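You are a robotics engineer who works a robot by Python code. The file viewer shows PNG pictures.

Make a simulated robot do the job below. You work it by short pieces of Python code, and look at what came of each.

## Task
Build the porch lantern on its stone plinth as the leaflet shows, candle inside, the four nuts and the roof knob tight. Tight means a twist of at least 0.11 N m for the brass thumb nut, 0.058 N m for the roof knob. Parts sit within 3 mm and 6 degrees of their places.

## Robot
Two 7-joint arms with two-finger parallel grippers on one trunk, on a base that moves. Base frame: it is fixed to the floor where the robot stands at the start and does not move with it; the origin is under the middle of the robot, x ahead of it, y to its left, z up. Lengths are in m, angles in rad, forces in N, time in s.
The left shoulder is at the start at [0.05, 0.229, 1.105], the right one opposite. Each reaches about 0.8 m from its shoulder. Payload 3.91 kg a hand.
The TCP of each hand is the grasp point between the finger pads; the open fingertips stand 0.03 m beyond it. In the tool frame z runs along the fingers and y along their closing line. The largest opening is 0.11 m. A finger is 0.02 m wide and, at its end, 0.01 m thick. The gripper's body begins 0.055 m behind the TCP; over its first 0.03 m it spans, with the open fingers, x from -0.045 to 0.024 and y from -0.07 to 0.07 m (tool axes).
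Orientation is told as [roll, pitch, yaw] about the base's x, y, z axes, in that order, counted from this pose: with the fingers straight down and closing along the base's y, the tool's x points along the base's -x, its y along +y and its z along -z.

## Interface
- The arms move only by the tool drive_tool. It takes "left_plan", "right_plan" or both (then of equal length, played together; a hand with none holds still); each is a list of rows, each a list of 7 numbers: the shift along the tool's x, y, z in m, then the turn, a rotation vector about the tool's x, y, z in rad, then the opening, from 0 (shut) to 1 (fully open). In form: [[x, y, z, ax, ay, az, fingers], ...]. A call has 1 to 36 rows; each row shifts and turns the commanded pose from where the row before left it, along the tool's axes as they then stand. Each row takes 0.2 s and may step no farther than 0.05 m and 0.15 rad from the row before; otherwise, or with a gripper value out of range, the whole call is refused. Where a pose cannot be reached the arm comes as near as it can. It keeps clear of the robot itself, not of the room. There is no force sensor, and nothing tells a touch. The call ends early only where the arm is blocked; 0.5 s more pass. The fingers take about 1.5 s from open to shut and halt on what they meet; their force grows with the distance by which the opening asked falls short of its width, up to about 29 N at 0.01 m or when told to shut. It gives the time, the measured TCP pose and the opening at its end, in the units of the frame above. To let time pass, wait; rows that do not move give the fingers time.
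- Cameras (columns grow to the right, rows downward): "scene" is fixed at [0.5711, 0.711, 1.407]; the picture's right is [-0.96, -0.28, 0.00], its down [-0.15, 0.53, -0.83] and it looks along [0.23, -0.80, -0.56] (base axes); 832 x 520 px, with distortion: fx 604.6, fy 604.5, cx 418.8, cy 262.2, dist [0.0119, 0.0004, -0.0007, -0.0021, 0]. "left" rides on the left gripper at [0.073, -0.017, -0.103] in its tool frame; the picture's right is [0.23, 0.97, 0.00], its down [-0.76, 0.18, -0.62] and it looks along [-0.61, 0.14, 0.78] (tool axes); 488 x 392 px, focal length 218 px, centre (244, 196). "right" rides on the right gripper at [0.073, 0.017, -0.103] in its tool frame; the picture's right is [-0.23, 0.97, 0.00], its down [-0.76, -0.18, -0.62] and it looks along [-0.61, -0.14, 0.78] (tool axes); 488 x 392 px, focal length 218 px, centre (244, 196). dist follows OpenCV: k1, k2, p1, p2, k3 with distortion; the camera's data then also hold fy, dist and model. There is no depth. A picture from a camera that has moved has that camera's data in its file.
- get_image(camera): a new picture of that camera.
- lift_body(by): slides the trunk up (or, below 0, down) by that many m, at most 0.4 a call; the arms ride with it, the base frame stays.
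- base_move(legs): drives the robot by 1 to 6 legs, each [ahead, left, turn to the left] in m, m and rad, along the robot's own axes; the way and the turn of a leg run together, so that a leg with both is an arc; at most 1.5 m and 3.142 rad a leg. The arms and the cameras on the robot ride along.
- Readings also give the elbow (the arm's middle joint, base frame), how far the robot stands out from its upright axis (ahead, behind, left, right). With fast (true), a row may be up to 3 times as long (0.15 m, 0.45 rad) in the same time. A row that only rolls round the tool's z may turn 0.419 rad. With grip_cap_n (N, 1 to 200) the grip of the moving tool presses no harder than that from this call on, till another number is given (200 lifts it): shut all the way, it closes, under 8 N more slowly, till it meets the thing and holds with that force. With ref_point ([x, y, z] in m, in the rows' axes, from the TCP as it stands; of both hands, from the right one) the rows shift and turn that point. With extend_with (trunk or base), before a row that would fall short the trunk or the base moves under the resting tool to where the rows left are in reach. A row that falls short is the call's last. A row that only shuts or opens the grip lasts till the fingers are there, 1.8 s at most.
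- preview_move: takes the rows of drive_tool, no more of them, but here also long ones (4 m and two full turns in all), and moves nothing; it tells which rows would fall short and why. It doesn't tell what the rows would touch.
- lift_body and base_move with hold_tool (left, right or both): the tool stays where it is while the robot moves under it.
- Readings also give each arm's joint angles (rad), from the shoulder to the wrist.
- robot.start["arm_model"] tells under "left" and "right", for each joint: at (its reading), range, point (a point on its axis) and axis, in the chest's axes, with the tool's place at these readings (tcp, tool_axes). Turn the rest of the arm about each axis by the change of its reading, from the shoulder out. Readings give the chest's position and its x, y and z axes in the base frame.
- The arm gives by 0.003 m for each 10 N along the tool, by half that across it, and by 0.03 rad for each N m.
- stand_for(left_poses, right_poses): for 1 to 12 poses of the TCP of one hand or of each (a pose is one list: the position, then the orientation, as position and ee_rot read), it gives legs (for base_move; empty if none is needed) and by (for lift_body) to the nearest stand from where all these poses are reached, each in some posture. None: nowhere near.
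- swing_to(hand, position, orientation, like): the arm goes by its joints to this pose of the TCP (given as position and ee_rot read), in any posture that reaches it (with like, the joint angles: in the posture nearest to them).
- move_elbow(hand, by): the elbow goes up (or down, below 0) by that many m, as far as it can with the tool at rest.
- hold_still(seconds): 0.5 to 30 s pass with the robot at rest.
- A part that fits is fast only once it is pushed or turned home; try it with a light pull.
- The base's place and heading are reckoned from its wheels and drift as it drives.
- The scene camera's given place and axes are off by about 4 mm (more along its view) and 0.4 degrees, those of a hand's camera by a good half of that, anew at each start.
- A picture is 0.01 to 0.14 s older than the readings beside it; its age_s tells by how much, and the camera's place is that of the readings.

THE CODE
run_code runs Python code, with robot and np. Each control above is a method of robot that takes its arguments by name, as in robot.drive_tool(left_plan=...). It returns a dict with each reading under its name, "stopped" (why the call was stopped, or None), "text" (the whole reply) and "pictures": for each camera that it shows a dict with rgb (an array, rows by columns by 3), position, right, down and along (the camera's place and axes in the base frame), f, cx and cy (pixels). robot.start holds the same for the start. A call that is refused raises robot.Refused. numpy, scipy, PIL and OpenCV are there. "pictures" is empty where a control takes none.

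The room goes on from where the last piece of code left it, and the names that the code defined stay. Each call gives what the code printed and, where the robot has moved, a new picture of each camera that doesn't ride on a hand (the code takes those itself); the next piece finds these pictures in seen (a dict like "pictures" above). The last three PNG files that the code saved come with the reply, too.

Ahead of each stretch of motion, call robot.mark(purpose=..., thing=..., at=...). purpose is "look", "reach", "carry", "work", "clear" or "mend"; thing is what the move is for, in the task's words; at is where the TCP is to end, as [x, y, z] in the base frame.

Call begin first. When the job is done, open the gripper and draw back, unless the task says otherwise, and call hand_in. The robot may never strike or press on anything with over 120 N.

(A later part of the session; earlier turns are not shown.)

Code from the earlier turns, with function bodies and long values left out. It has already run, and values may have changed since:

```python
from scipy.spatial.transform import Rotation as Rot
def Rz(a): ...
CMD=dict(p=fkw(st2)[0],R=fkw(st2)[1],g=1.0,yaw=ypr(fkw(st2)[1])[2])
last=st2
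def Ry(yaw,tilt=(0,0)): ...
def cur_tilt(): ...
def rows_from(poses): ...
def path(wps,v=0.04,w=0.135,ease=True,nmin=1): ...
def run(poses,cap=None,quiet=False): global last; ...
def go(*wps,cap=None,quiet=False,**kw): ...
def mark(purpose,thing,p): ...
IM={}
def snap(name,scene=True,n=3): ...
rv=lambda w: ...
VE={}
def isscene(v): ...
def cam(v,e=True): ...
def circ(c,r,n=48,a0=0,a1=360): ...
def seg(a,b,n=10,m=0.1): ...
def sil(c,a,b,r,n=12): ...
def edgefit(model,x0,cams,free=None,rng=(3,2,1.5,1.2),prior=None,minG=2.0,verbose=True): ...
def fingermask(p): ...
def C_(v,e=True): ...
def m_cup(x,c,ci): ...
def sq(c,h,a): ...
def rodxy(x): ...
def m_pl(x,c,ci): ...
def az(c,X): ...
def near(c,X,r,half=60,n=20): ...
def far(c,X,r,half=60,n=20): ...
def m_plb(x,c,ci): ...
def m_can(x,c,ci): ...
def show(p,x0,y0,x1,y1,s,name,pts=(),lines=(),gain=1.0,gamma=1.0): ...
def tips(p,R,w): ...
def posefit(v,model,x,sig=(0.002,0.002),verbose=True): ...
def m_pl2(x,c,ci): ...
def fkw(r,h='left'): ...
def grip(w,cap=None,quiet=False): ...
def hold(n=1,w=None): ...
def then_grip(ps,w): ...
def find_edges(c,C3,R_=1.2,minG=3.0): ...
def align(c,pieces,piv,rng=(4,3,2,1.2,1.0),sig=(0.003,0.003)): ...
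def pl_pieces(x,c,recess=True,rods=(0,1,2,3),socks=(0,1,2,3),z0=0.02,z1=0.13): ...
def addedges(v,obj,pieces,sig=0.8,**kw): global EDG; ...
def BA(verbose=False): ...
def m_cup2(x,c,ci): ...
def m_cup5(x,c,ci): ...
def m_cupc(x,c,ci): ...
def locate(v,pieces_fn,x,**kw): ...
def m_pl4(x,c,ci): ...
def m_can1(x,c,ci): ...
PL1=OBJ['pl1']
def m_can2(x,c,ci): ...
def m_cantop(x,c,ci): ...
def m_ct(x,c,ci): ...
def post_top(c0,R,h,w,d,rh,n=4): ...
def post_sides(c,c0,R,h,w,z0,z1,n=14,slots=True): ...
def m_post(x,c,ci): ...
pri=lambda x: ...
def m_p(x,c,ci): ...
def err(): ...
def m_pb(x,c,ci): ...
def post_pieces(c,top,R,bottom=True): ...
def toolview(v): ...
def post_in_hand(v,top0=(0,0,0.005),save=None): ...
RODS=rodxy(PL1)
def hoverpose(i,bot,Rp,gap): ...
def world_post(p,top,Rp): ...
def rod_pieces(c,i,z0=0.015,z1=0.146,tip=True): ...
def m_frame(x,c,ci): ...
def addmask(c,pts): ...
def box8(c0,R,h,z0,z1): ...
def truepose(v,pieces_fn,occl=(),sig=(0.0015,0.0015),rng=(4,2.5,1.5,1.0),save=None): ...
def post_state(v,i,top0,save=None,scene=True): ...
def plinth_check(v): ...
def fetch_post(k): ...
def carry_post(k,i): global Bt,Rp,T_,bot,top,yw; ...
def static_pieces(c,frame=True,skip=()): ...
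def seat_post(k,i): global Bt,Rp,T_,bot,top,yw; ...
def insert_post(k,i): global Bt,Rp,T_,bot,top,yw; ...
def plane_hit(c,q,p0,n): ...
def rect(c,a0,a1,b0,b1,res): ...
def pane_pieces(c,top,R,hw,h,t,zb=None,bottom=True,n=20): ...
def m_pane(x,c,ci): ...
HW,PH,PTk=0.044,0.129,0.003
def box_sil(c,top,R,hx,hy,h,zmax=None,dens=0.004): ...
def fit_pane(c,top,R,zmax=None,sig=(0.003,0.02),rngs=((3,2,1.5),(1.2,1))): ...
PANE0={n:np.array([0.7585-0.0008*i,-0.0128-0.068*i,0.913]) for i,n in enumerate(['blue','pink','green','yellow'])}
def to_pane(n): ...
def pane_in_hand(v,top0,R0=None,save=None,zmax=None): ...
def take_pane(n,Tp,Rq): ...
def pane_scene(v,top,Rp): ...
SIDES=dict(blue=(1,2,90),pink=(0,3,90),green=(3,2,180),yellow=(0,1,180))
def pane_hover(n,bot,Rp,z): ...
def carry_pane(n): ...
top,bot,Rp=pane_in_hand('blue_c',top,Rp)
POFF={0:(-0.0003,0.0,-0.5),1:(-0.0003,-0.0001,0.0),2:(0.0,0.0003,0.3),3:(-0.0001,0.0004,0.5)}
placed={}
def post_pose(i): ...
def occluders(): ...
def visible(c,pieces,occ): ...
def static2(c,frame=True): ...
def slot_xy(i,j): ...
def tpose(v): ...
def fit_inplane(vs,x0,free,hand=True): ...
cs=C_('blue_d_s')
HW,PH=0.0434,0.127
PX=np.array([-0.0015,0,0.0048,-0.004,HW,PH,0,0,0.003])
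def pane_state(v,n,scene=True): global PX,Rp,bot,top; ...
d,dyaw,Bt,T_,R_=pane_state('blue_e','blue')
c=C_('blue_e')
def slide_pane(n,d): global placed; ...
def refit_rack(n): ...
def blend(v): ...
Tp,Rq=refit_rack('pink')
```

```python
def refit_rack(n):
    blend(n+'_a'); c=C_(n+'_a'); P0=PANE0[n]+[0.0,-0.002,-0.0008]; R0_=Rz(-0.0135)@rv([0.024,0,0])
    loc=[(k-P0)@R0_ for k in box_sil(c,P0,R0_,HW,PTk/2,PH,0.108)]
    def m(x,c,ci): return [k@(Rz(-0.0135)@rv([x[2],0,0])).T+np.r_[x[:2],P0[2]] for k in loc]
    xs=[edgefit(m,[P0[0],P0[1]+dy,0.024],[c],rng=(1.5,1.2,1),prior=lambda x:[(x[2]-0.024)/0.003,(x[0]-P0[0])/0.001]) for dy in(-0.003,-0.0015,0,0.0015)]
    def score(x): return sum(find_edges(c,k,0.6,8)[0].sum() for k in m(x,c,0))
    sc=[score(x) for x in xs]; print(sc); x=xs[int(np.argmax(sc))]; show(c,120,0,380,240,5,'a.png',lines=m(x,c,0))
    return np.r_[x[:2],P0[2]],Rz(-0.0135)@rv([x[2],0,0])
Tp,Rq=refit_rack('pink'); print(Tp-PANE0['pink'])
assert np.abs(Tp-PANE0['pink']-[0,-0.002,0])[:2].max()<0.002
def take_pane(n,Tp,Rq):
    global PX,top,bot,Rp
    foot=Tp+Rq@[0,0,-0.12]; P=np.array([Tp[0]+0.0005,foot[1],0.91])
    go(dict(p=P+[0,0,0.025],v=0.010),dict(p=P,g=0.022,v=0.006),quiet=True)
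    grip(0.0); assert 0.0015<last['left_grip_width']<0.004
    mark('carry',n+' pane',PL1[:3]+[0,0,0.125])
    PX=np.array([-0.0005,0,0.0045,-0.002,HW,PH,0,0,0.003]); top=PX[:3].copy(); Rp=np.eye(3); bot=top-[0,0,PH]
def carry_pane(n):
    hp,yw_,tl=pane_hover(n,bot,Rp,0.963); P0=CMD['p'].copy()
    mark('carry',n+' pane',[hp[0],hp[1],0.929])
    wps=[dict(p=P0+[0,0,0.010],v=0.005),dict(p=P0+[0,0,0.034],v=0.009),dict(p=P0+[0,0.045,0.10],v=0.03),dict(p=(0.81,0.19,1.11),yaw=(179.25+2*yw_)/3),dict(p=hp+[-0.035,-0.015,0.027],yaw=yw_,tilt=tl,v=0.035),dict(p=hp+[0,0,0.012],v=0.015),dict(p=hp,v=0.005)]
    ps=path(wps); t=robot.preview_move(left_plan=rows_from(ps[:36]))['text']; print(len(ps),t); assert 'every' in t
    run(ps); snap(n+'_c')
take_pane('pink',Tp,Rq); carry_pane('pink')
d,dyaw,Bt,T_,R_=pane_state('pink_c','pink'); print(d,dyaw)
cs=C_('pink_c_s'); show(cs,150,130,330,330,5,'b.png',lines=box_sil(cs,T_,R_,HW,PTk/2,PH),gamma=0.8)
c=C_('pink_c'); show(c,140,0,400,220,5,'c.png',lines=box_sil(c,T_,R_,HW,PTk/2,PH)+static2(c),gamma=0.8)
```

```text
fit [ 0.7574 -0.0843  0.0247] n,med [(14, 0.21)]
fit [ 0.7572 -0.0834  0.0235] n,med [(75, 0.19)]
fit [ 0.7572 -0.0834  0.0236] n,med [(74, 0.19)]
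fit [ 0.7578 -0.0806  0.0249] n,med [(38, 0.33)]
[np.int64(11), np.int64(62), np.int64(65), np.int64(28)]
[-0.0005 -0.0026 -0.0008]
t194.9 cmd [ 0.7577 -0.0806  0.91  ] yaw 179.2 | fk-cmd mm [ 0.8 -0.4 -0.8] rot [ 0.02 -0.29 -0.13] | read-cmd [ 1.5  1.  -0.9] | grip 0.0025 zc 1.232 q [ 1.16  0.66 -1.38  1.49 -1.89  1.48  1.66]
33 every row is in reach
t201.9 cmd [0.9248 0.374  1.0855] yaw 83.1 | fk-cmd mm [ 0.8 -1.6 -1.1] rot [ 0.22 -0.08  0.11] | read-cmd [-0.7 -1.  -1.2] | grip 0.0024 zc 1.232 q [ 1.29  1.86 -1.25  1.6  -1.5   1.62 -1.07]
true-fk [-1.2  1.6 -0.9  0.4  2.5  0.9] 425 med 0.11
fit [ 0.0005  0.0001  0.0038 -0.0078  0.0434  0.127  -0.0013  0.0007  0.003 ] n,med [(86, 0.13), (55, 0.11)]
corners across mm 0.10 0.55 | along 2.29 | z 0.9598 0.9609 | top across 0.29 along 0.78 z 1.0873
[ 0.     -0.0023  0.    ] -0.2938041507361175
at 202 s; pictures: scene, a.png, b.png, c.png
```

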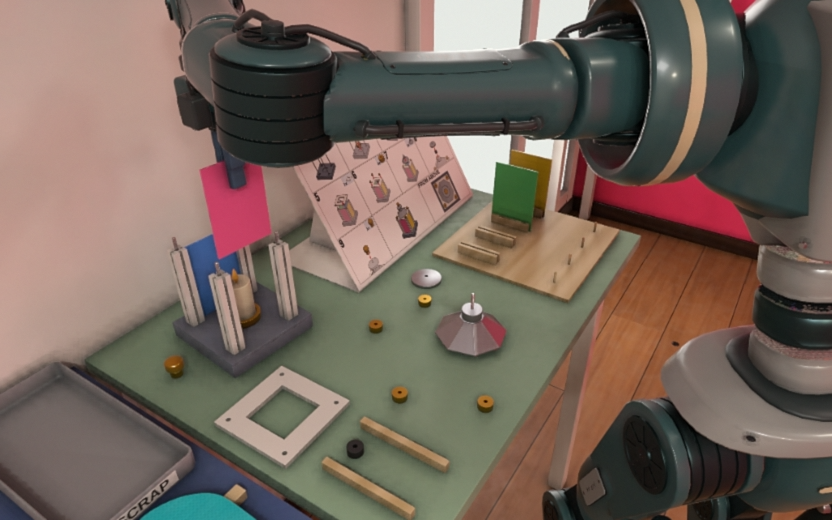

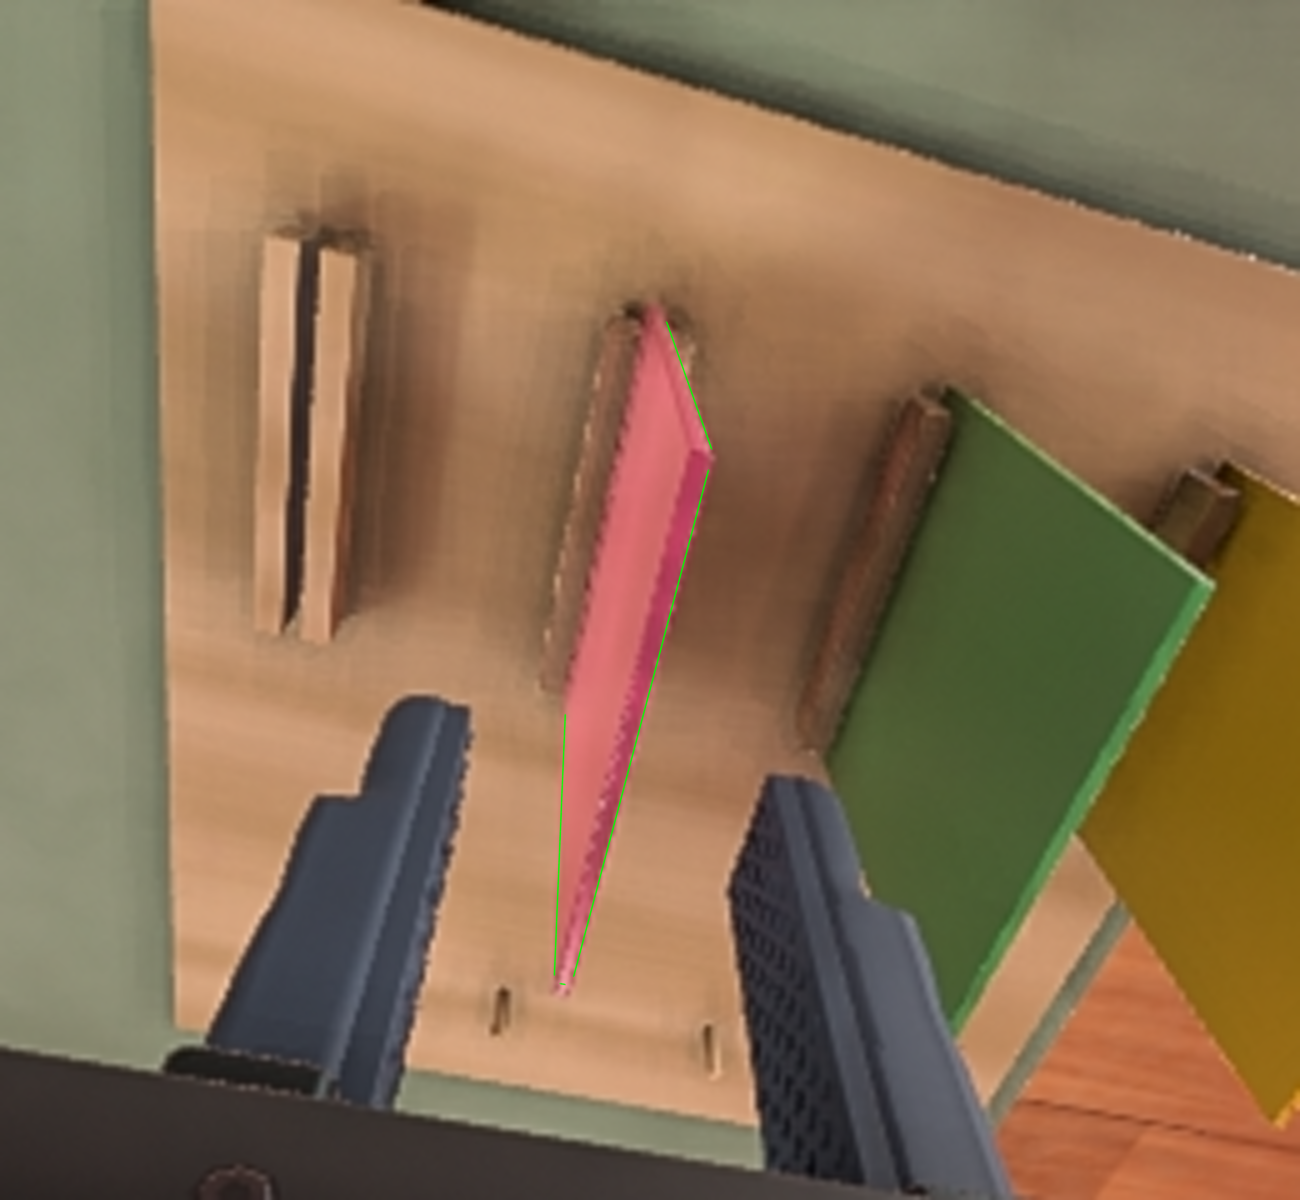

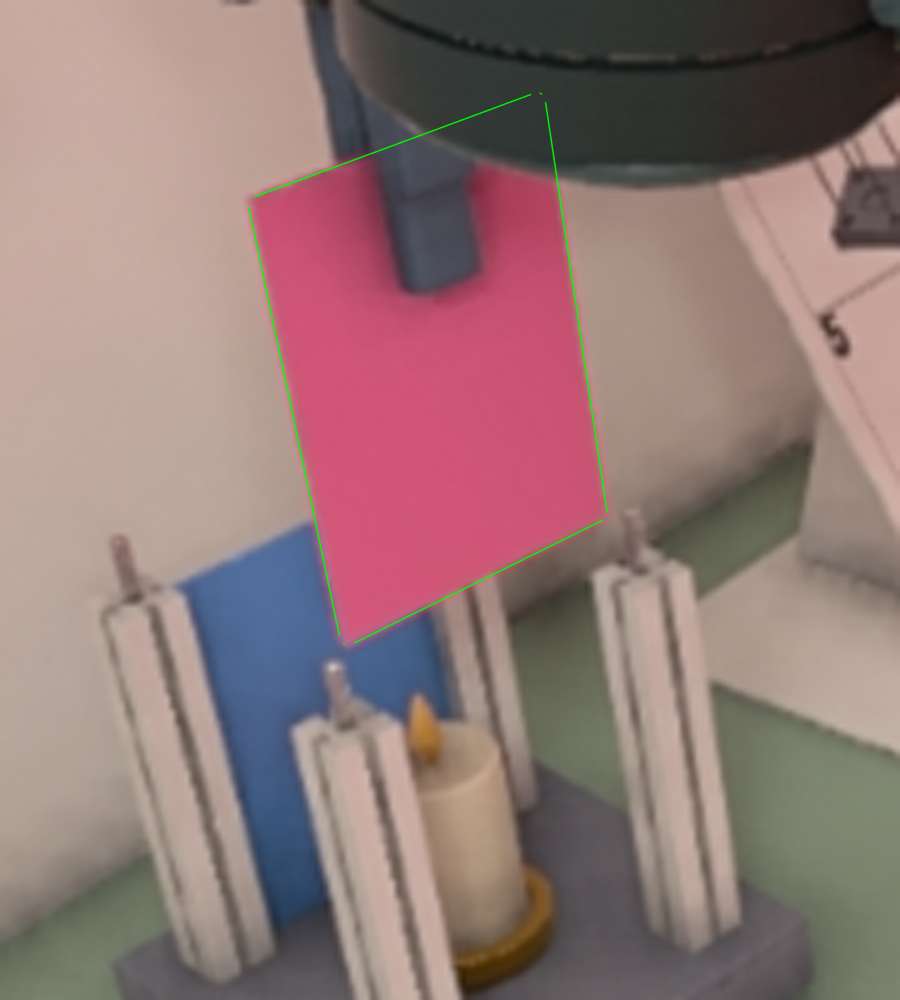

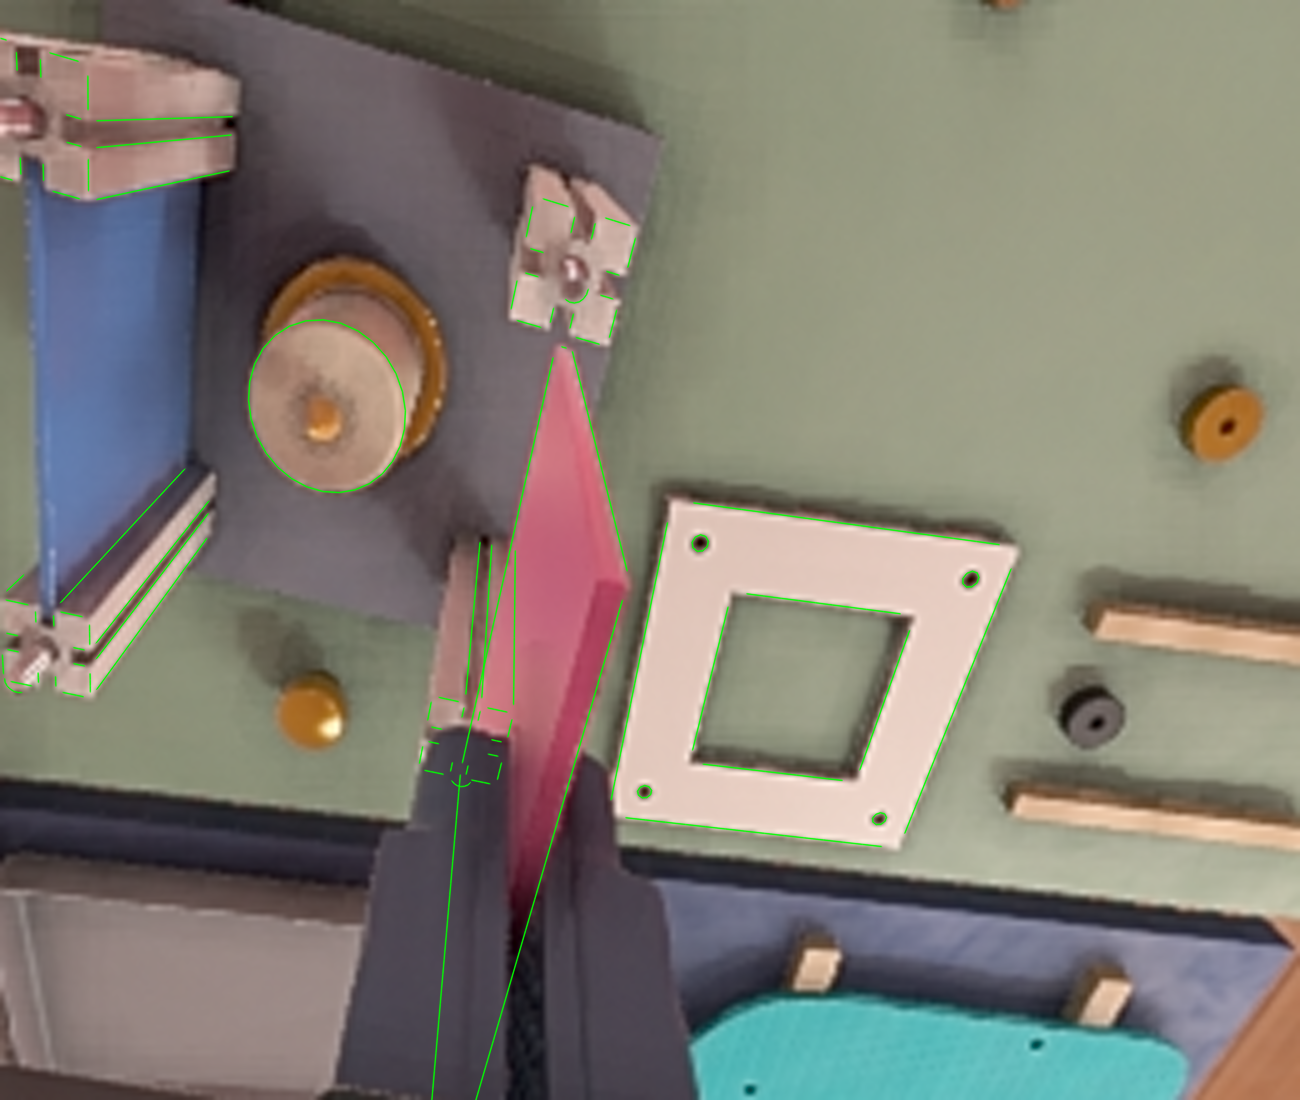

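```python
def corrected(d,dyaw,R,piv,gain=1.0,gt=0.8):
    """waypoint that turns the held thing upright about piv and shifts it by d"""
    w=np.cross(R[:,2],[0,0,1])*gt; t=cur_tilt()+np.degrees(w[:2]); yaw=CMD['yaw']+dyaw
    dR=Ry(yaw,t)@CMD['R'].T; arm=piv-CMD['p']
    return dict(p=CMD['p']+np.array(d)*gain+arm-dR@arm,yaw=yaw,tilt=t)
def feed_pane(n,scene=True):
    global d,dyaw,Bt,T_,R_
    w=corrected(d,0.7*dyaw,R_,Bt); p1=w['p']; dz=Bt[2]-0.9405
    go(dict(w,p=p1-[0,0,0.004],v=0.002),dict(p=p1-[0,0,dz-0.004],v=0.004),dict(p=p1-[0,0,dz],v=0.002))
    v=n+'_d'; snap(v); d,dyaw,Bt,T_,R_=pane_state(v,n,scene); print(d,dyaw)
    assert np.abs(d).max()<0.002
    z0=PX[2]
    go(dict(dp=d*0.9+[0,0,-(Bt[2]-0.9385)],yaw=CMD['yaw']+0.6*dyaw,v=0.0013),dict(dp=(0,0,-0.0065),v=0.0013))
    v=n+'_e'; snap(v); d,dyaw,Bt,T_,R_=pane_state(v,n,scene); print(d,dyaw)
    c=C_(v); show(c,205,35,275,185,9,'a.png',gamma=0.8); cs=C_(v+'_s'); show(cs,160,200,310,320,8,'b.png',gamma=0.8)
    return Bt[2]<0.934 and abs(PX[2]-z0)<0.001
ok=feed_pane('pink'); print(ok)
if ok:
    slide_pane('pink',d); Tp,Rq=to_pane('green'); Tp,Rq=refit_rack('green'); print(Tp-PANE0['green'])
```

```text
t203.8 cmd [0.925  0.3728 1.0657] yaw 82.9 | fk-cmd mm [ 0.5 -1.2 -0.7] rot [ 0.09  0.11 -0.14] | read-cmd [ 1.2  0.5 -2.2] | grip 0.0024 zc 1.232 q [ 1.32  1.86 -1.33  1.6  -1.49  1.57 -1.08]
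true-fk [-0.8  1.8 -0.8 -0.4  1.2  0.6] 402 med 0.12
fit [ 0.0006  0.0001  0.0039 -0.0072  0.0434  0.127  -0.0017  0.0003  0.003 ] n,med [(82, 0.14), (55, 0.1)]
corners across mm 0.35 0.05 | along 0.23 | z 0.9410 0.9409 | top across 0.03 along 0.43 z 1.0680
[ 0.0002 -0.0003  0.    ] 0.19535290336028655
t205.6 cmd [0.9251 0.3726 1.0567] yaw 83.0 | fk-cmd mm [ 0.8 -1.2 -1. ] rot [ 0.07  0.1  -0.32] | read-cmd [-1.   0.2 -1.8] | grip 0.0024 zc 1.232 q [ 1.31  1.85 -1.35  1.6  -1.49  1.53 -1.08]
true-fk [-1.1  2.1 -0.5 -0.3  1.3  1.4] 398 med 0.13
fit [ 0.0006  0.0001  0.0039 -0.006   0.0434  0.127  -0.002   0.0009  0.003 ] n,med [(84, 0.15), (53, 0.1)]
corners across mm 0.11 -0.16 | along 0.22 | z 0.9323 0.9321 | top across -0.13 along 0.60 z 1.0592
[-0.0001 -0.0002  0.    ] 0.1806401225319471
True
t211.5 cmd [0.9251 0.3725 0.93  ] yaw 83.0 | fk-cmd mm [ 0.9 -1.6  0.6] rot [ 0.17  0.1  -0.17] | read-cmd [ 0.  -0.2  0.6] | grip 0.0024 zc 1.232 q [ 1.16  1.76 -1.62  1.53 -1.46  1.12 -1.09]
true-fk [-1.   1.4 -0.4  0.  -0.1  0.6] 284 med 0.12
corners across mm -0.46 -0.57 | along -0.88 | z 0.8072 0.8071 | top across -0.49 along -0.77 z 0.9341
true-fk [ 0.4 -0.1  0.3  0.4  0.5  0.2] 439 med 0.14
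t220.2 cmd [ 0.7569 -0.1488  0.958 ] yaw 179.2 | fk-cmd mm [-1.6  0.1 -0.5] rot [-0.02  0.2  -0.23] | read-cmd [-2.8 -0.2 -1.4] | grip 0.039 zc 1.232 q [ 1.3   0.45 -1.4   1.23 -1.81  1.54  1.6 ]
[ 0.7565 -0.1493  0.9144] [ 1.3007  0.4177 -0.8213] 76 0.10223694975757217
fit [ 0.7561 -0.1534  0.0138] n,med [(32, 0.27)]
fit [ 0.7568 -0.1515  0.0238] n,med [(13, 0.13)]
fit [ 0.757  -0.1496  0.0263] n,med [(75, 0.12)]
fit [ 0.757  -0.1496  0.0262] n,med [(75, 0.11)]
[np.int64(9), np.int64(20), np.int64(73), np.int64(73)]
[ 0.0001 -0.0008 -0.0008]
at 220 s; pictures: scene, b.png, c.png, a.png
```

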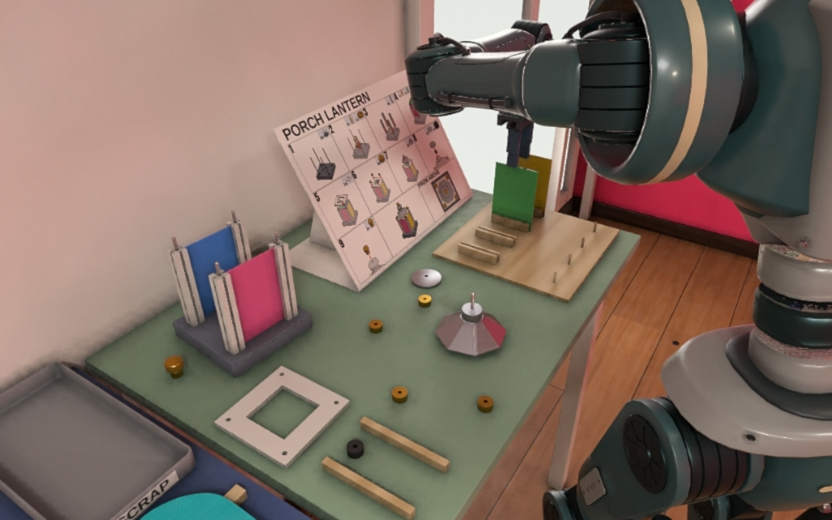

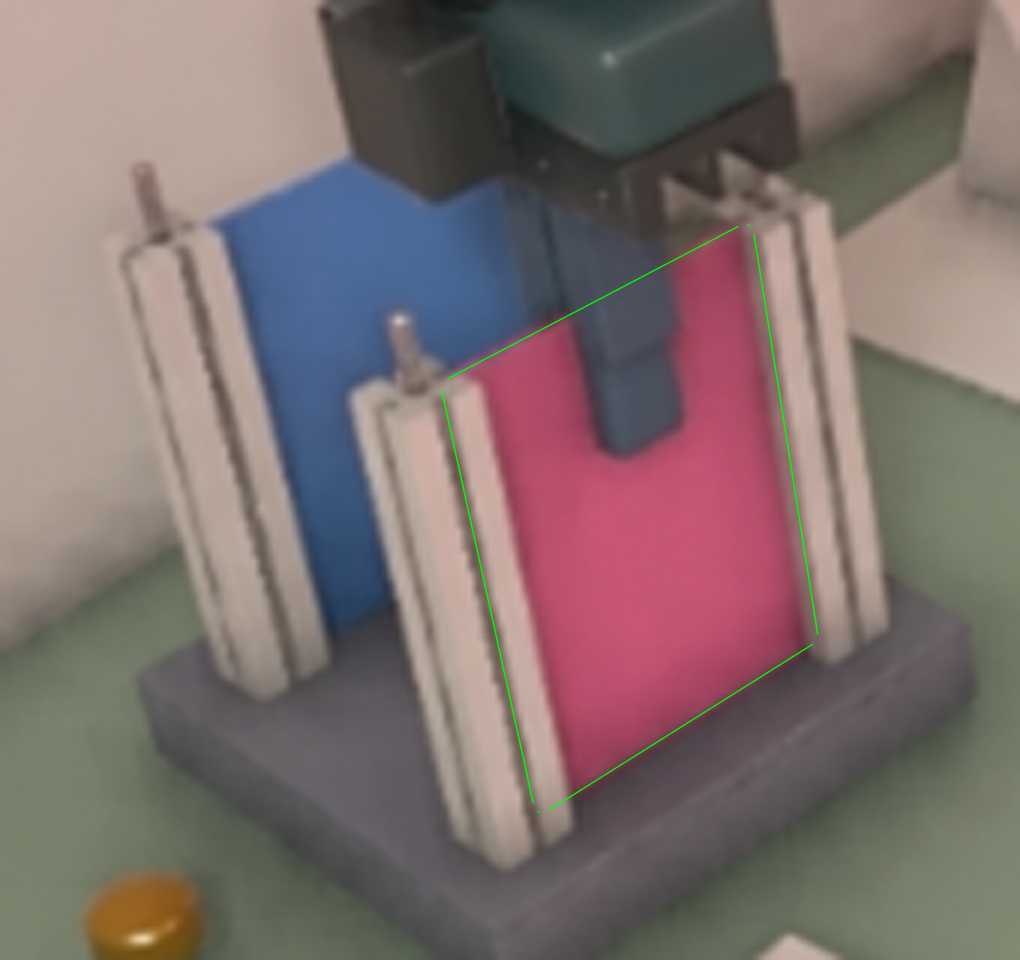

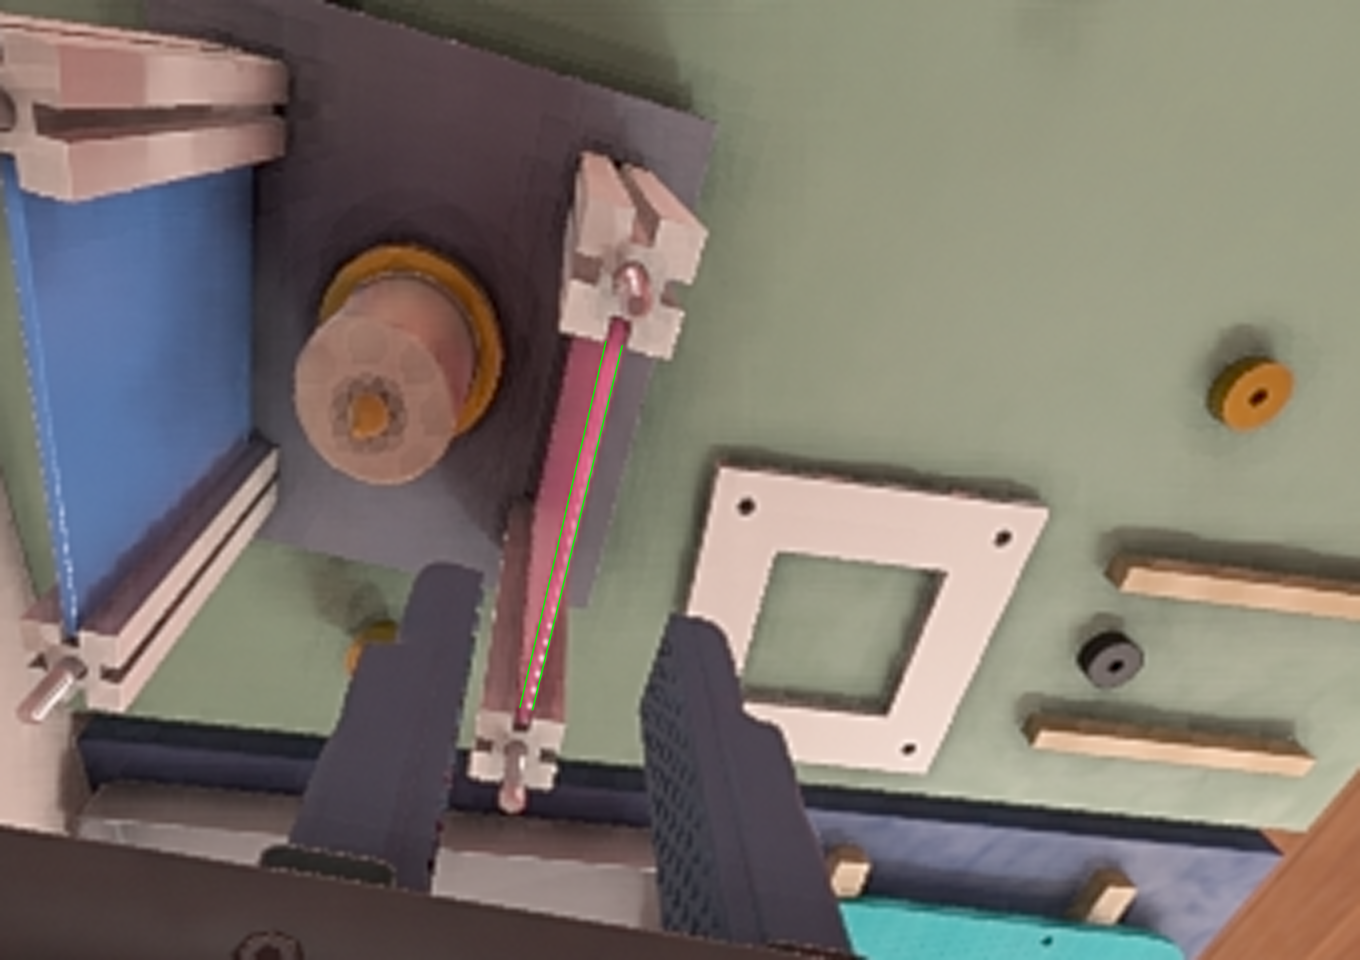

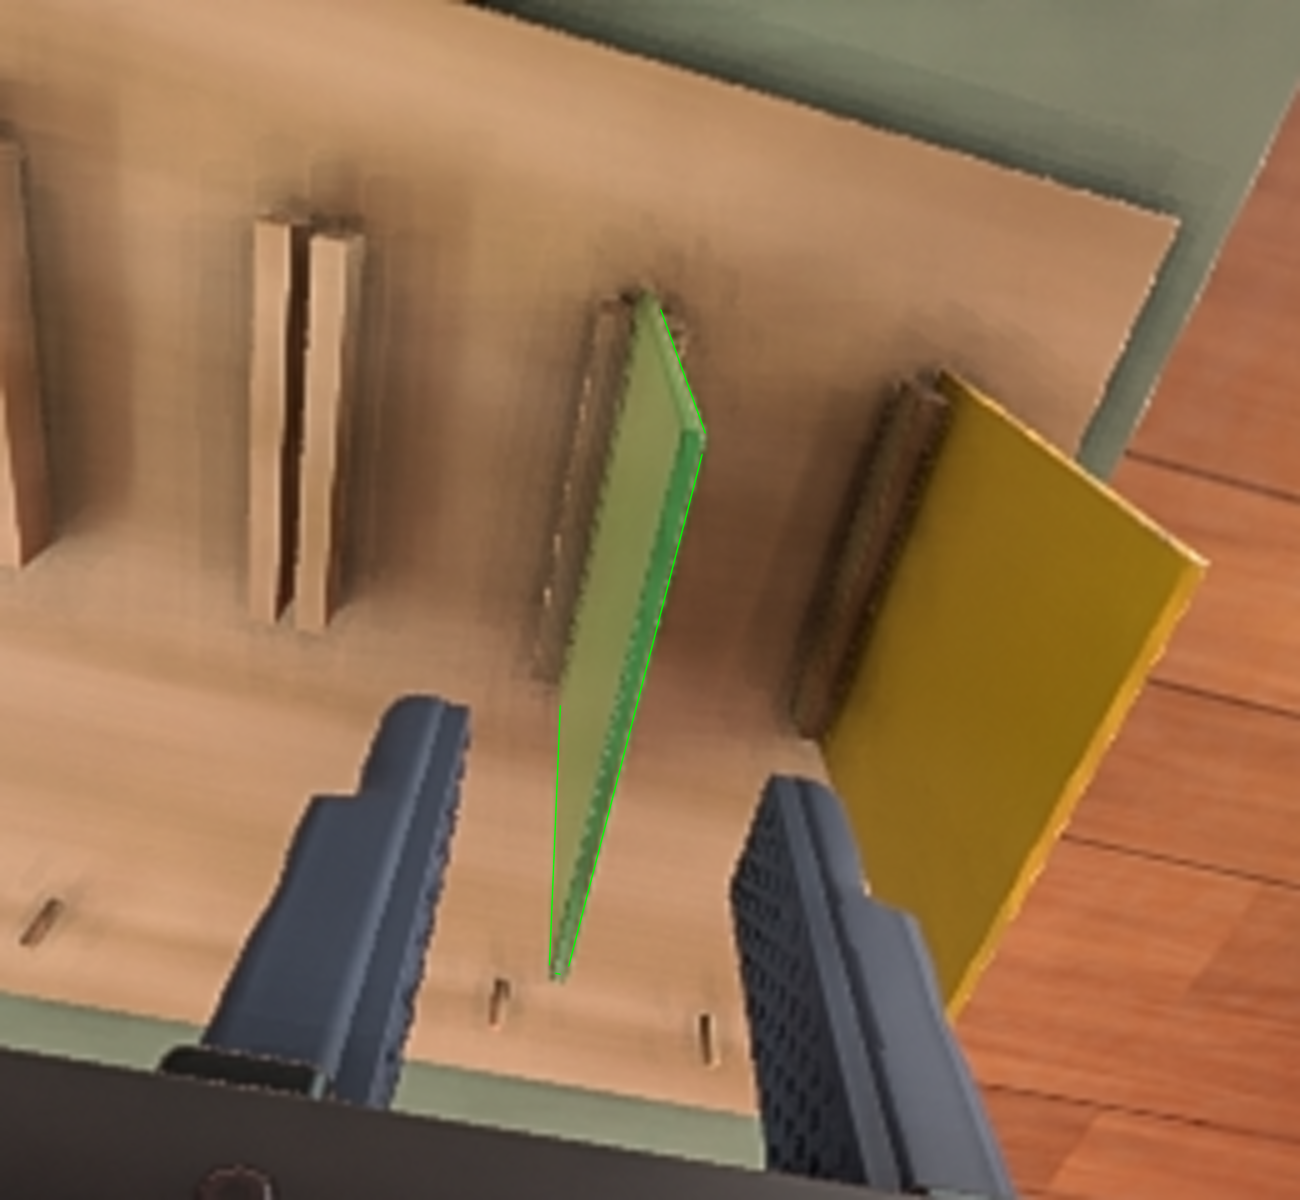

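```python
def update_posts(vs,which=range(4)):
    for i in which:
        T,R=post_pose(i); cams=[C_(v) for v in vs]
        for c,v in zip(cams,vs):
            if v[-1] in 'cde' and v[:-2] in SIDES:
                tp,Rw=tpose(v); addmask(c,box8(tp+Rw@top,Rw@Rp,(HW+.001,.0025),0.001,-PH-.001))
        x=edgefit(lambda x,c,ci:m_p(x,c,ci)[1:],np.r_[T,PL1[3]+np.radians(POFF[i][2])],cams,free=[0,1,3],rng=(1.5,1,1),prior=lambda x:np.r_[(x[:2]-RODS[i][:2])/0.0005,(x[3]-PL1[3])/0.02],verbose=False)
        POFF[i]=(x[0]-RODS[i][0],x[1]-RODS[i][1],np.degrees(x[3]-PL1[3])); print('post',i,np.round(np.array(POFF[i])*[1000,1000,1],2))
update_posts(['blue_g','pink_g'],(1,2)); update_posts(['pink_g'],(0,3))
take_pane('green',Tp,Rq); carry_pane('green')
d,dyaw,Bt,T_,R_=pane_state('green_c','green'); print(d,dyaw)
cs=C_('green_c_s'); show(cs,120,130,300,330,5,'b.png',lines=box_sil(cs,T_,R_,HW,PTk/2,PH),gamma=0.8)
c=C_('green_c'); show(c,140,0,400,220,5,'c.png',lines=box_sil(c,T_,R_,HW,PTk/2,PH)+static2(c),gamma=0.8)
```

```text
post 1 [-0.33 -0.08 -0.02]
post 2 [-0.16  0.3  -0.71]
post 0 [-0.32  0.01 -0.56]
post 3 [0.1  0.22 1.55]
t223.0 cmd [ 0.7575 -0.1464  0.91  ] yaw 179.2 | fk-cmd mm [-0.3  0.1 -1.1] rot [-0.09  0.23  0.16] | read-cmd [-0.1 -1.4 -2.9] | grip 0.0021 zc 1.232 q [ 1.23  0.44 -1.42  1.17 -1.85  1.45  1.58]
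29 every row is in reach
t229.0 cmd [0.9799 0.4171 1.0855] yaw 173.1 | fk-cmd mm [ 0.3  0.8 -1.2] rot [-0.04 -0.27  0.18] | read-cmd [-0.3  0.5 -2. ] | grip 0.0021 zc 1.232 q [ 1.33  1.74 -1.25  1.26 -1.56  1.66  0.26]
true-fk [-0.1  1.1 -0.8 -2.4  1.2  0.5] 325 med 0.11
fit [ 0.0021  0.0003  0.0057  0.0032  0.0434  0.127  -0.0015 -0.0043  0.003 ] n,med [(69, 0.09), (50, 0.15)]
corners across mm 1.16 1.15 | along -1.76 | z 0.9619 0.9626 | top across 1.32 along -2.65 z 1.0892
[ 0.0016 -0.0014  0.    ] 0.007197652961133908
at 229 s; pictures: scene, b.png, c.png
```

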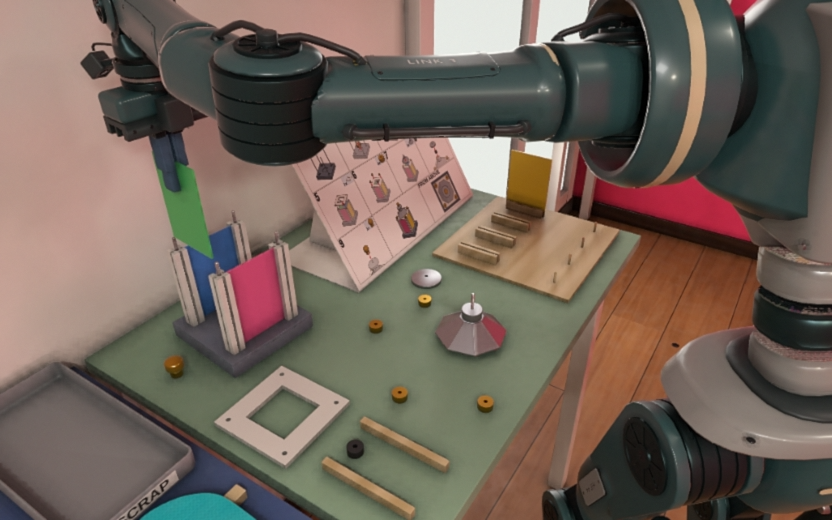

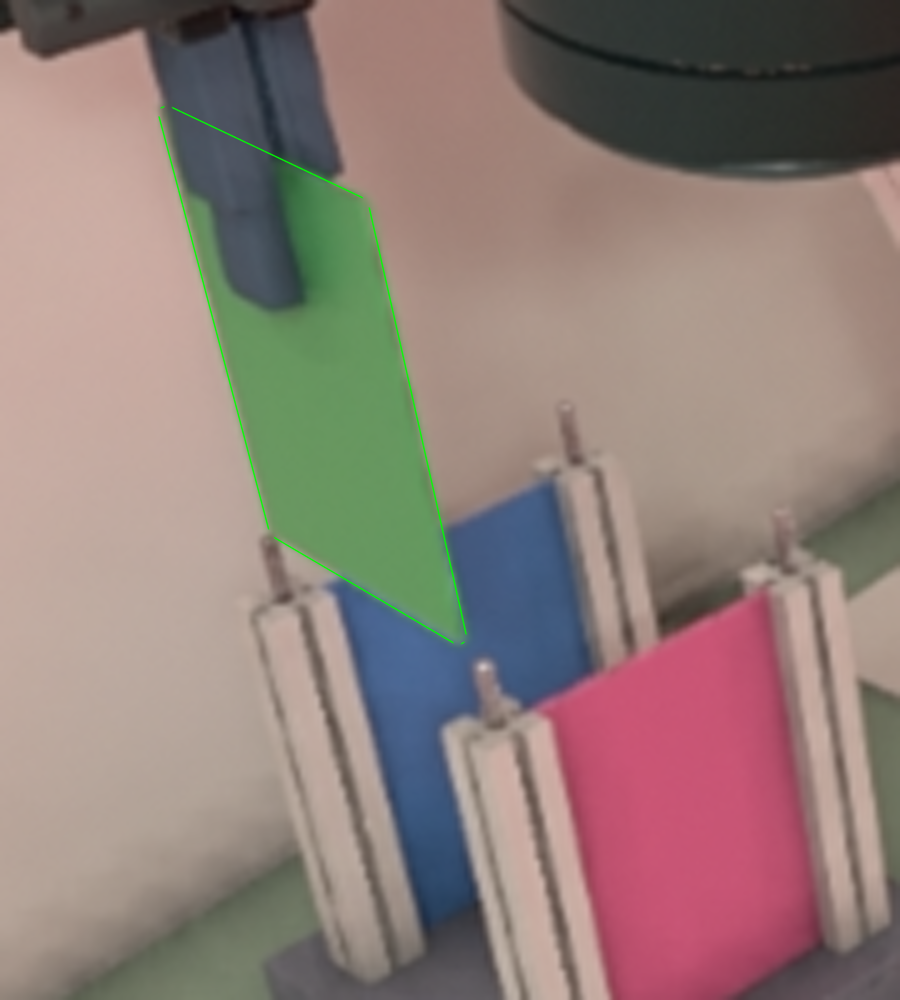

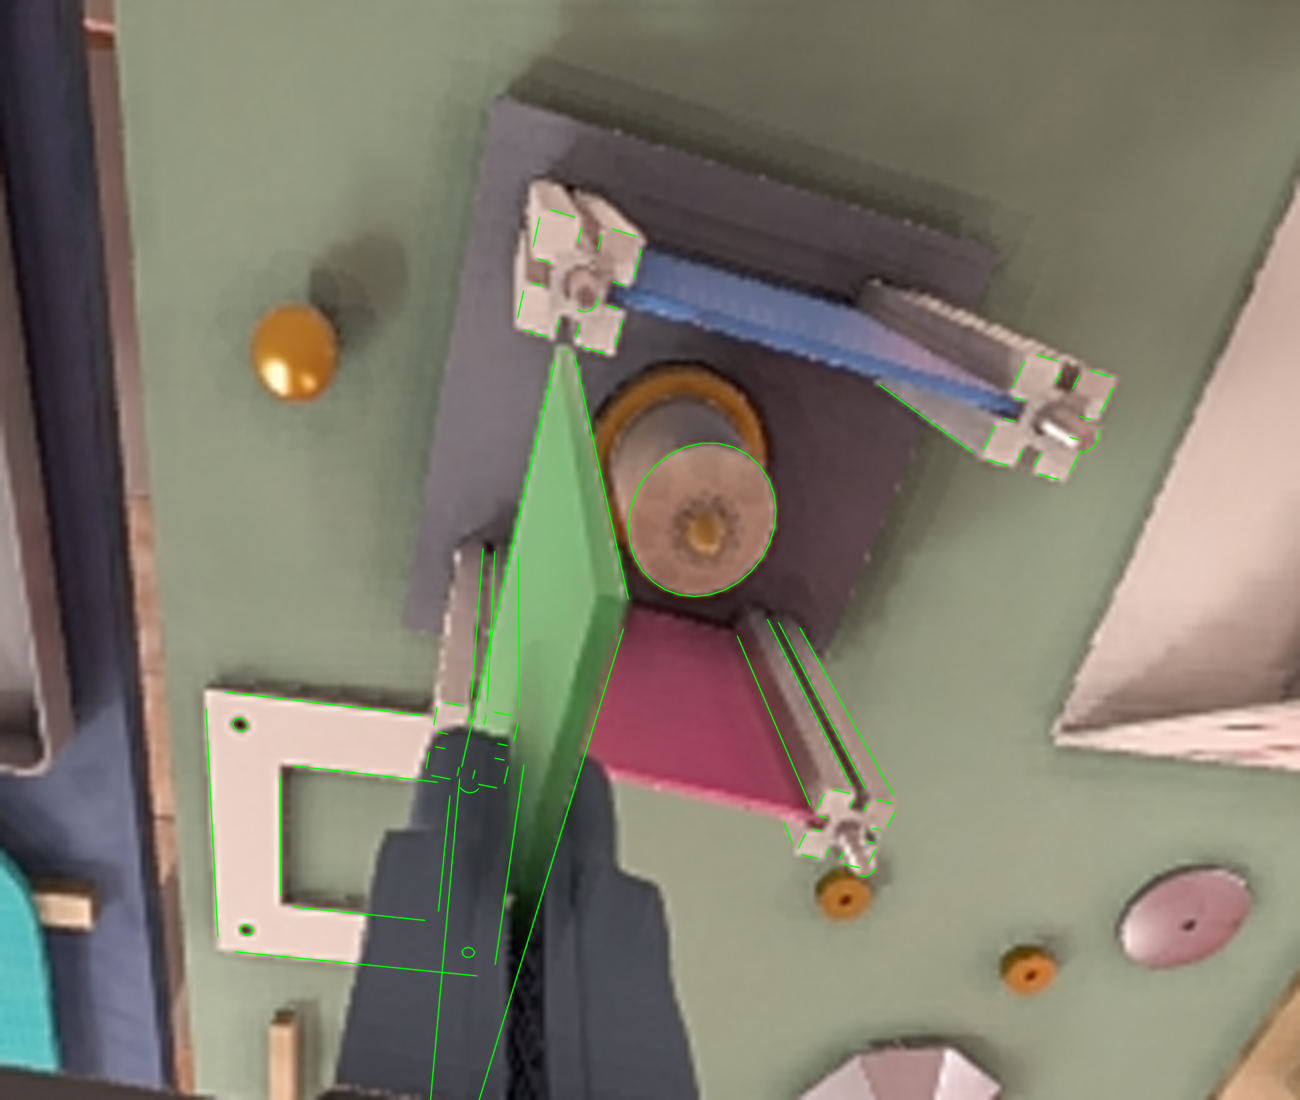

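```python
ok=feed_pane('green'); print(ok)
if ok:
    slide_pane('green',d); Tp,Rq=to_pane('yellow'); Tp,Rq=refit_rack('yellow'); print(Tp-PANE0['yellow'])
```

```text
t231.1 cmd [0.9822 0.4156 1.0637] yaw 173.1 | fk-cmd mm [ 0.4  0.8 -1.4] rot [-0.05  0.07  0.27] | read-cmd [-2.   0.6 -2. ] | grip 0.0021 zc 1.232 q [ 1.3   1.73 -1.3   1.24 -1.53  1.6   0.26]
true-fk [-0.3  0.9 -0.9 -1.1  2.  -0.8] 321 med 0.15
fit [ 0.0022  0.0003  0.0053  0.0056  0.0434  0.127  -0.0018 -0.003   0.003 ] n,med [(67, 0.09), (50, 0.08)]
corners across mm -0.22 -0.09 | along -0.54 | z 0.9399 0.9397 | top across -0.22 along -0.16 z 1.0668
[0.0006 0.0001 0.    ] -0.0838059251943816
t232.9 cmd [0.9827 0.4156 1.0559] yaw 173.0 | fk-cmd mm [ 0.1  0.8 -1.3] rot [-0.03  0.1   0.36] | read-cmd [-0.2  0.6 -3.1] | grip 0.0021 zc 1.232 q [ 1.29  1.73 -1.31  1.24 -1.52  1.57  0.26]
true-fk [-0.3  0.7 -0.9 -1.3  1.4 -1.6] 313 med 0.13
fit [ 0.0022  0.0003  0.0051  0.0067  0.0434  0.127  -0.0015 -0.0023  0.003 ] n,med [(63, 0.13), (52, 0.12)]
corners across mm -0.42 -0.24 | along -0.26 | z 0.9320 0.9318 | top across -0.37 along -0.02 z 1.0589
[0.0003 0.0003 0.    ] -0.11749116157249131
True
t238.8 cmd [0.9829 0.4159 0.9289] yaw 173.0 | fk-cmd mm [-2.3 -0.  -0.2] rot [0.11 0.09 0.36] | read-cmd [-1.7  0.3  0. ] | grip 0.0021 zc 1.232 q [ 1.1   1.65 -1.56  1.17 -1.35  1.17  0.22]
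true-fk [ 1.2  1.7 -0.2 -2.9 -0.5 -1. ] 192 med 0.15
corners across mm -0.06 0.16 | along -0.78 | z 0.8066 0.8066 | top across -0.12 along -0.79 z 0.9336
true-fk [ 0.6  1.1 -0.4 -1.3  1.6 -0.5] 367 med 0.15
t246.3 cmd [ 0.7561 -0.2168  0.958 ] yaw 179.2 | fk-cmd mm [-0.4 -0.4 -1.8] rot [-0.18 -0.13 -0.34] | read-cmd [-0.6 -1.3 -0.7] | grip 0.0398 zc 1.232 q [ 1.36  0.18 -1.43  0.79 -1.79  1.5   1.45]
[ 0.7554 -0.2173  0.9131] [ 0.9643  0.4543 -1.1512] 74 0.10658312361786415
fit [ 0.7559 -0.2217  0.0238] n,med [(36, 0.38)]
fit [ 0.7562 -0.2196  0.0156] n,med [(26, 0.22)]
fit [ 0.7554 -0.2172  0.0255] n,med [(72, 0.11)]
fit [ 0.7554 -0.2172  0.0253] n,med [(72, 0.1)]
[np.int64(7), np.int64(16), np.int64(70), np.int64(70)]
[-0.0007 -0.0004 -0.0008]
at 246 s; pictures: scene, b.png, c.png, a.png
```

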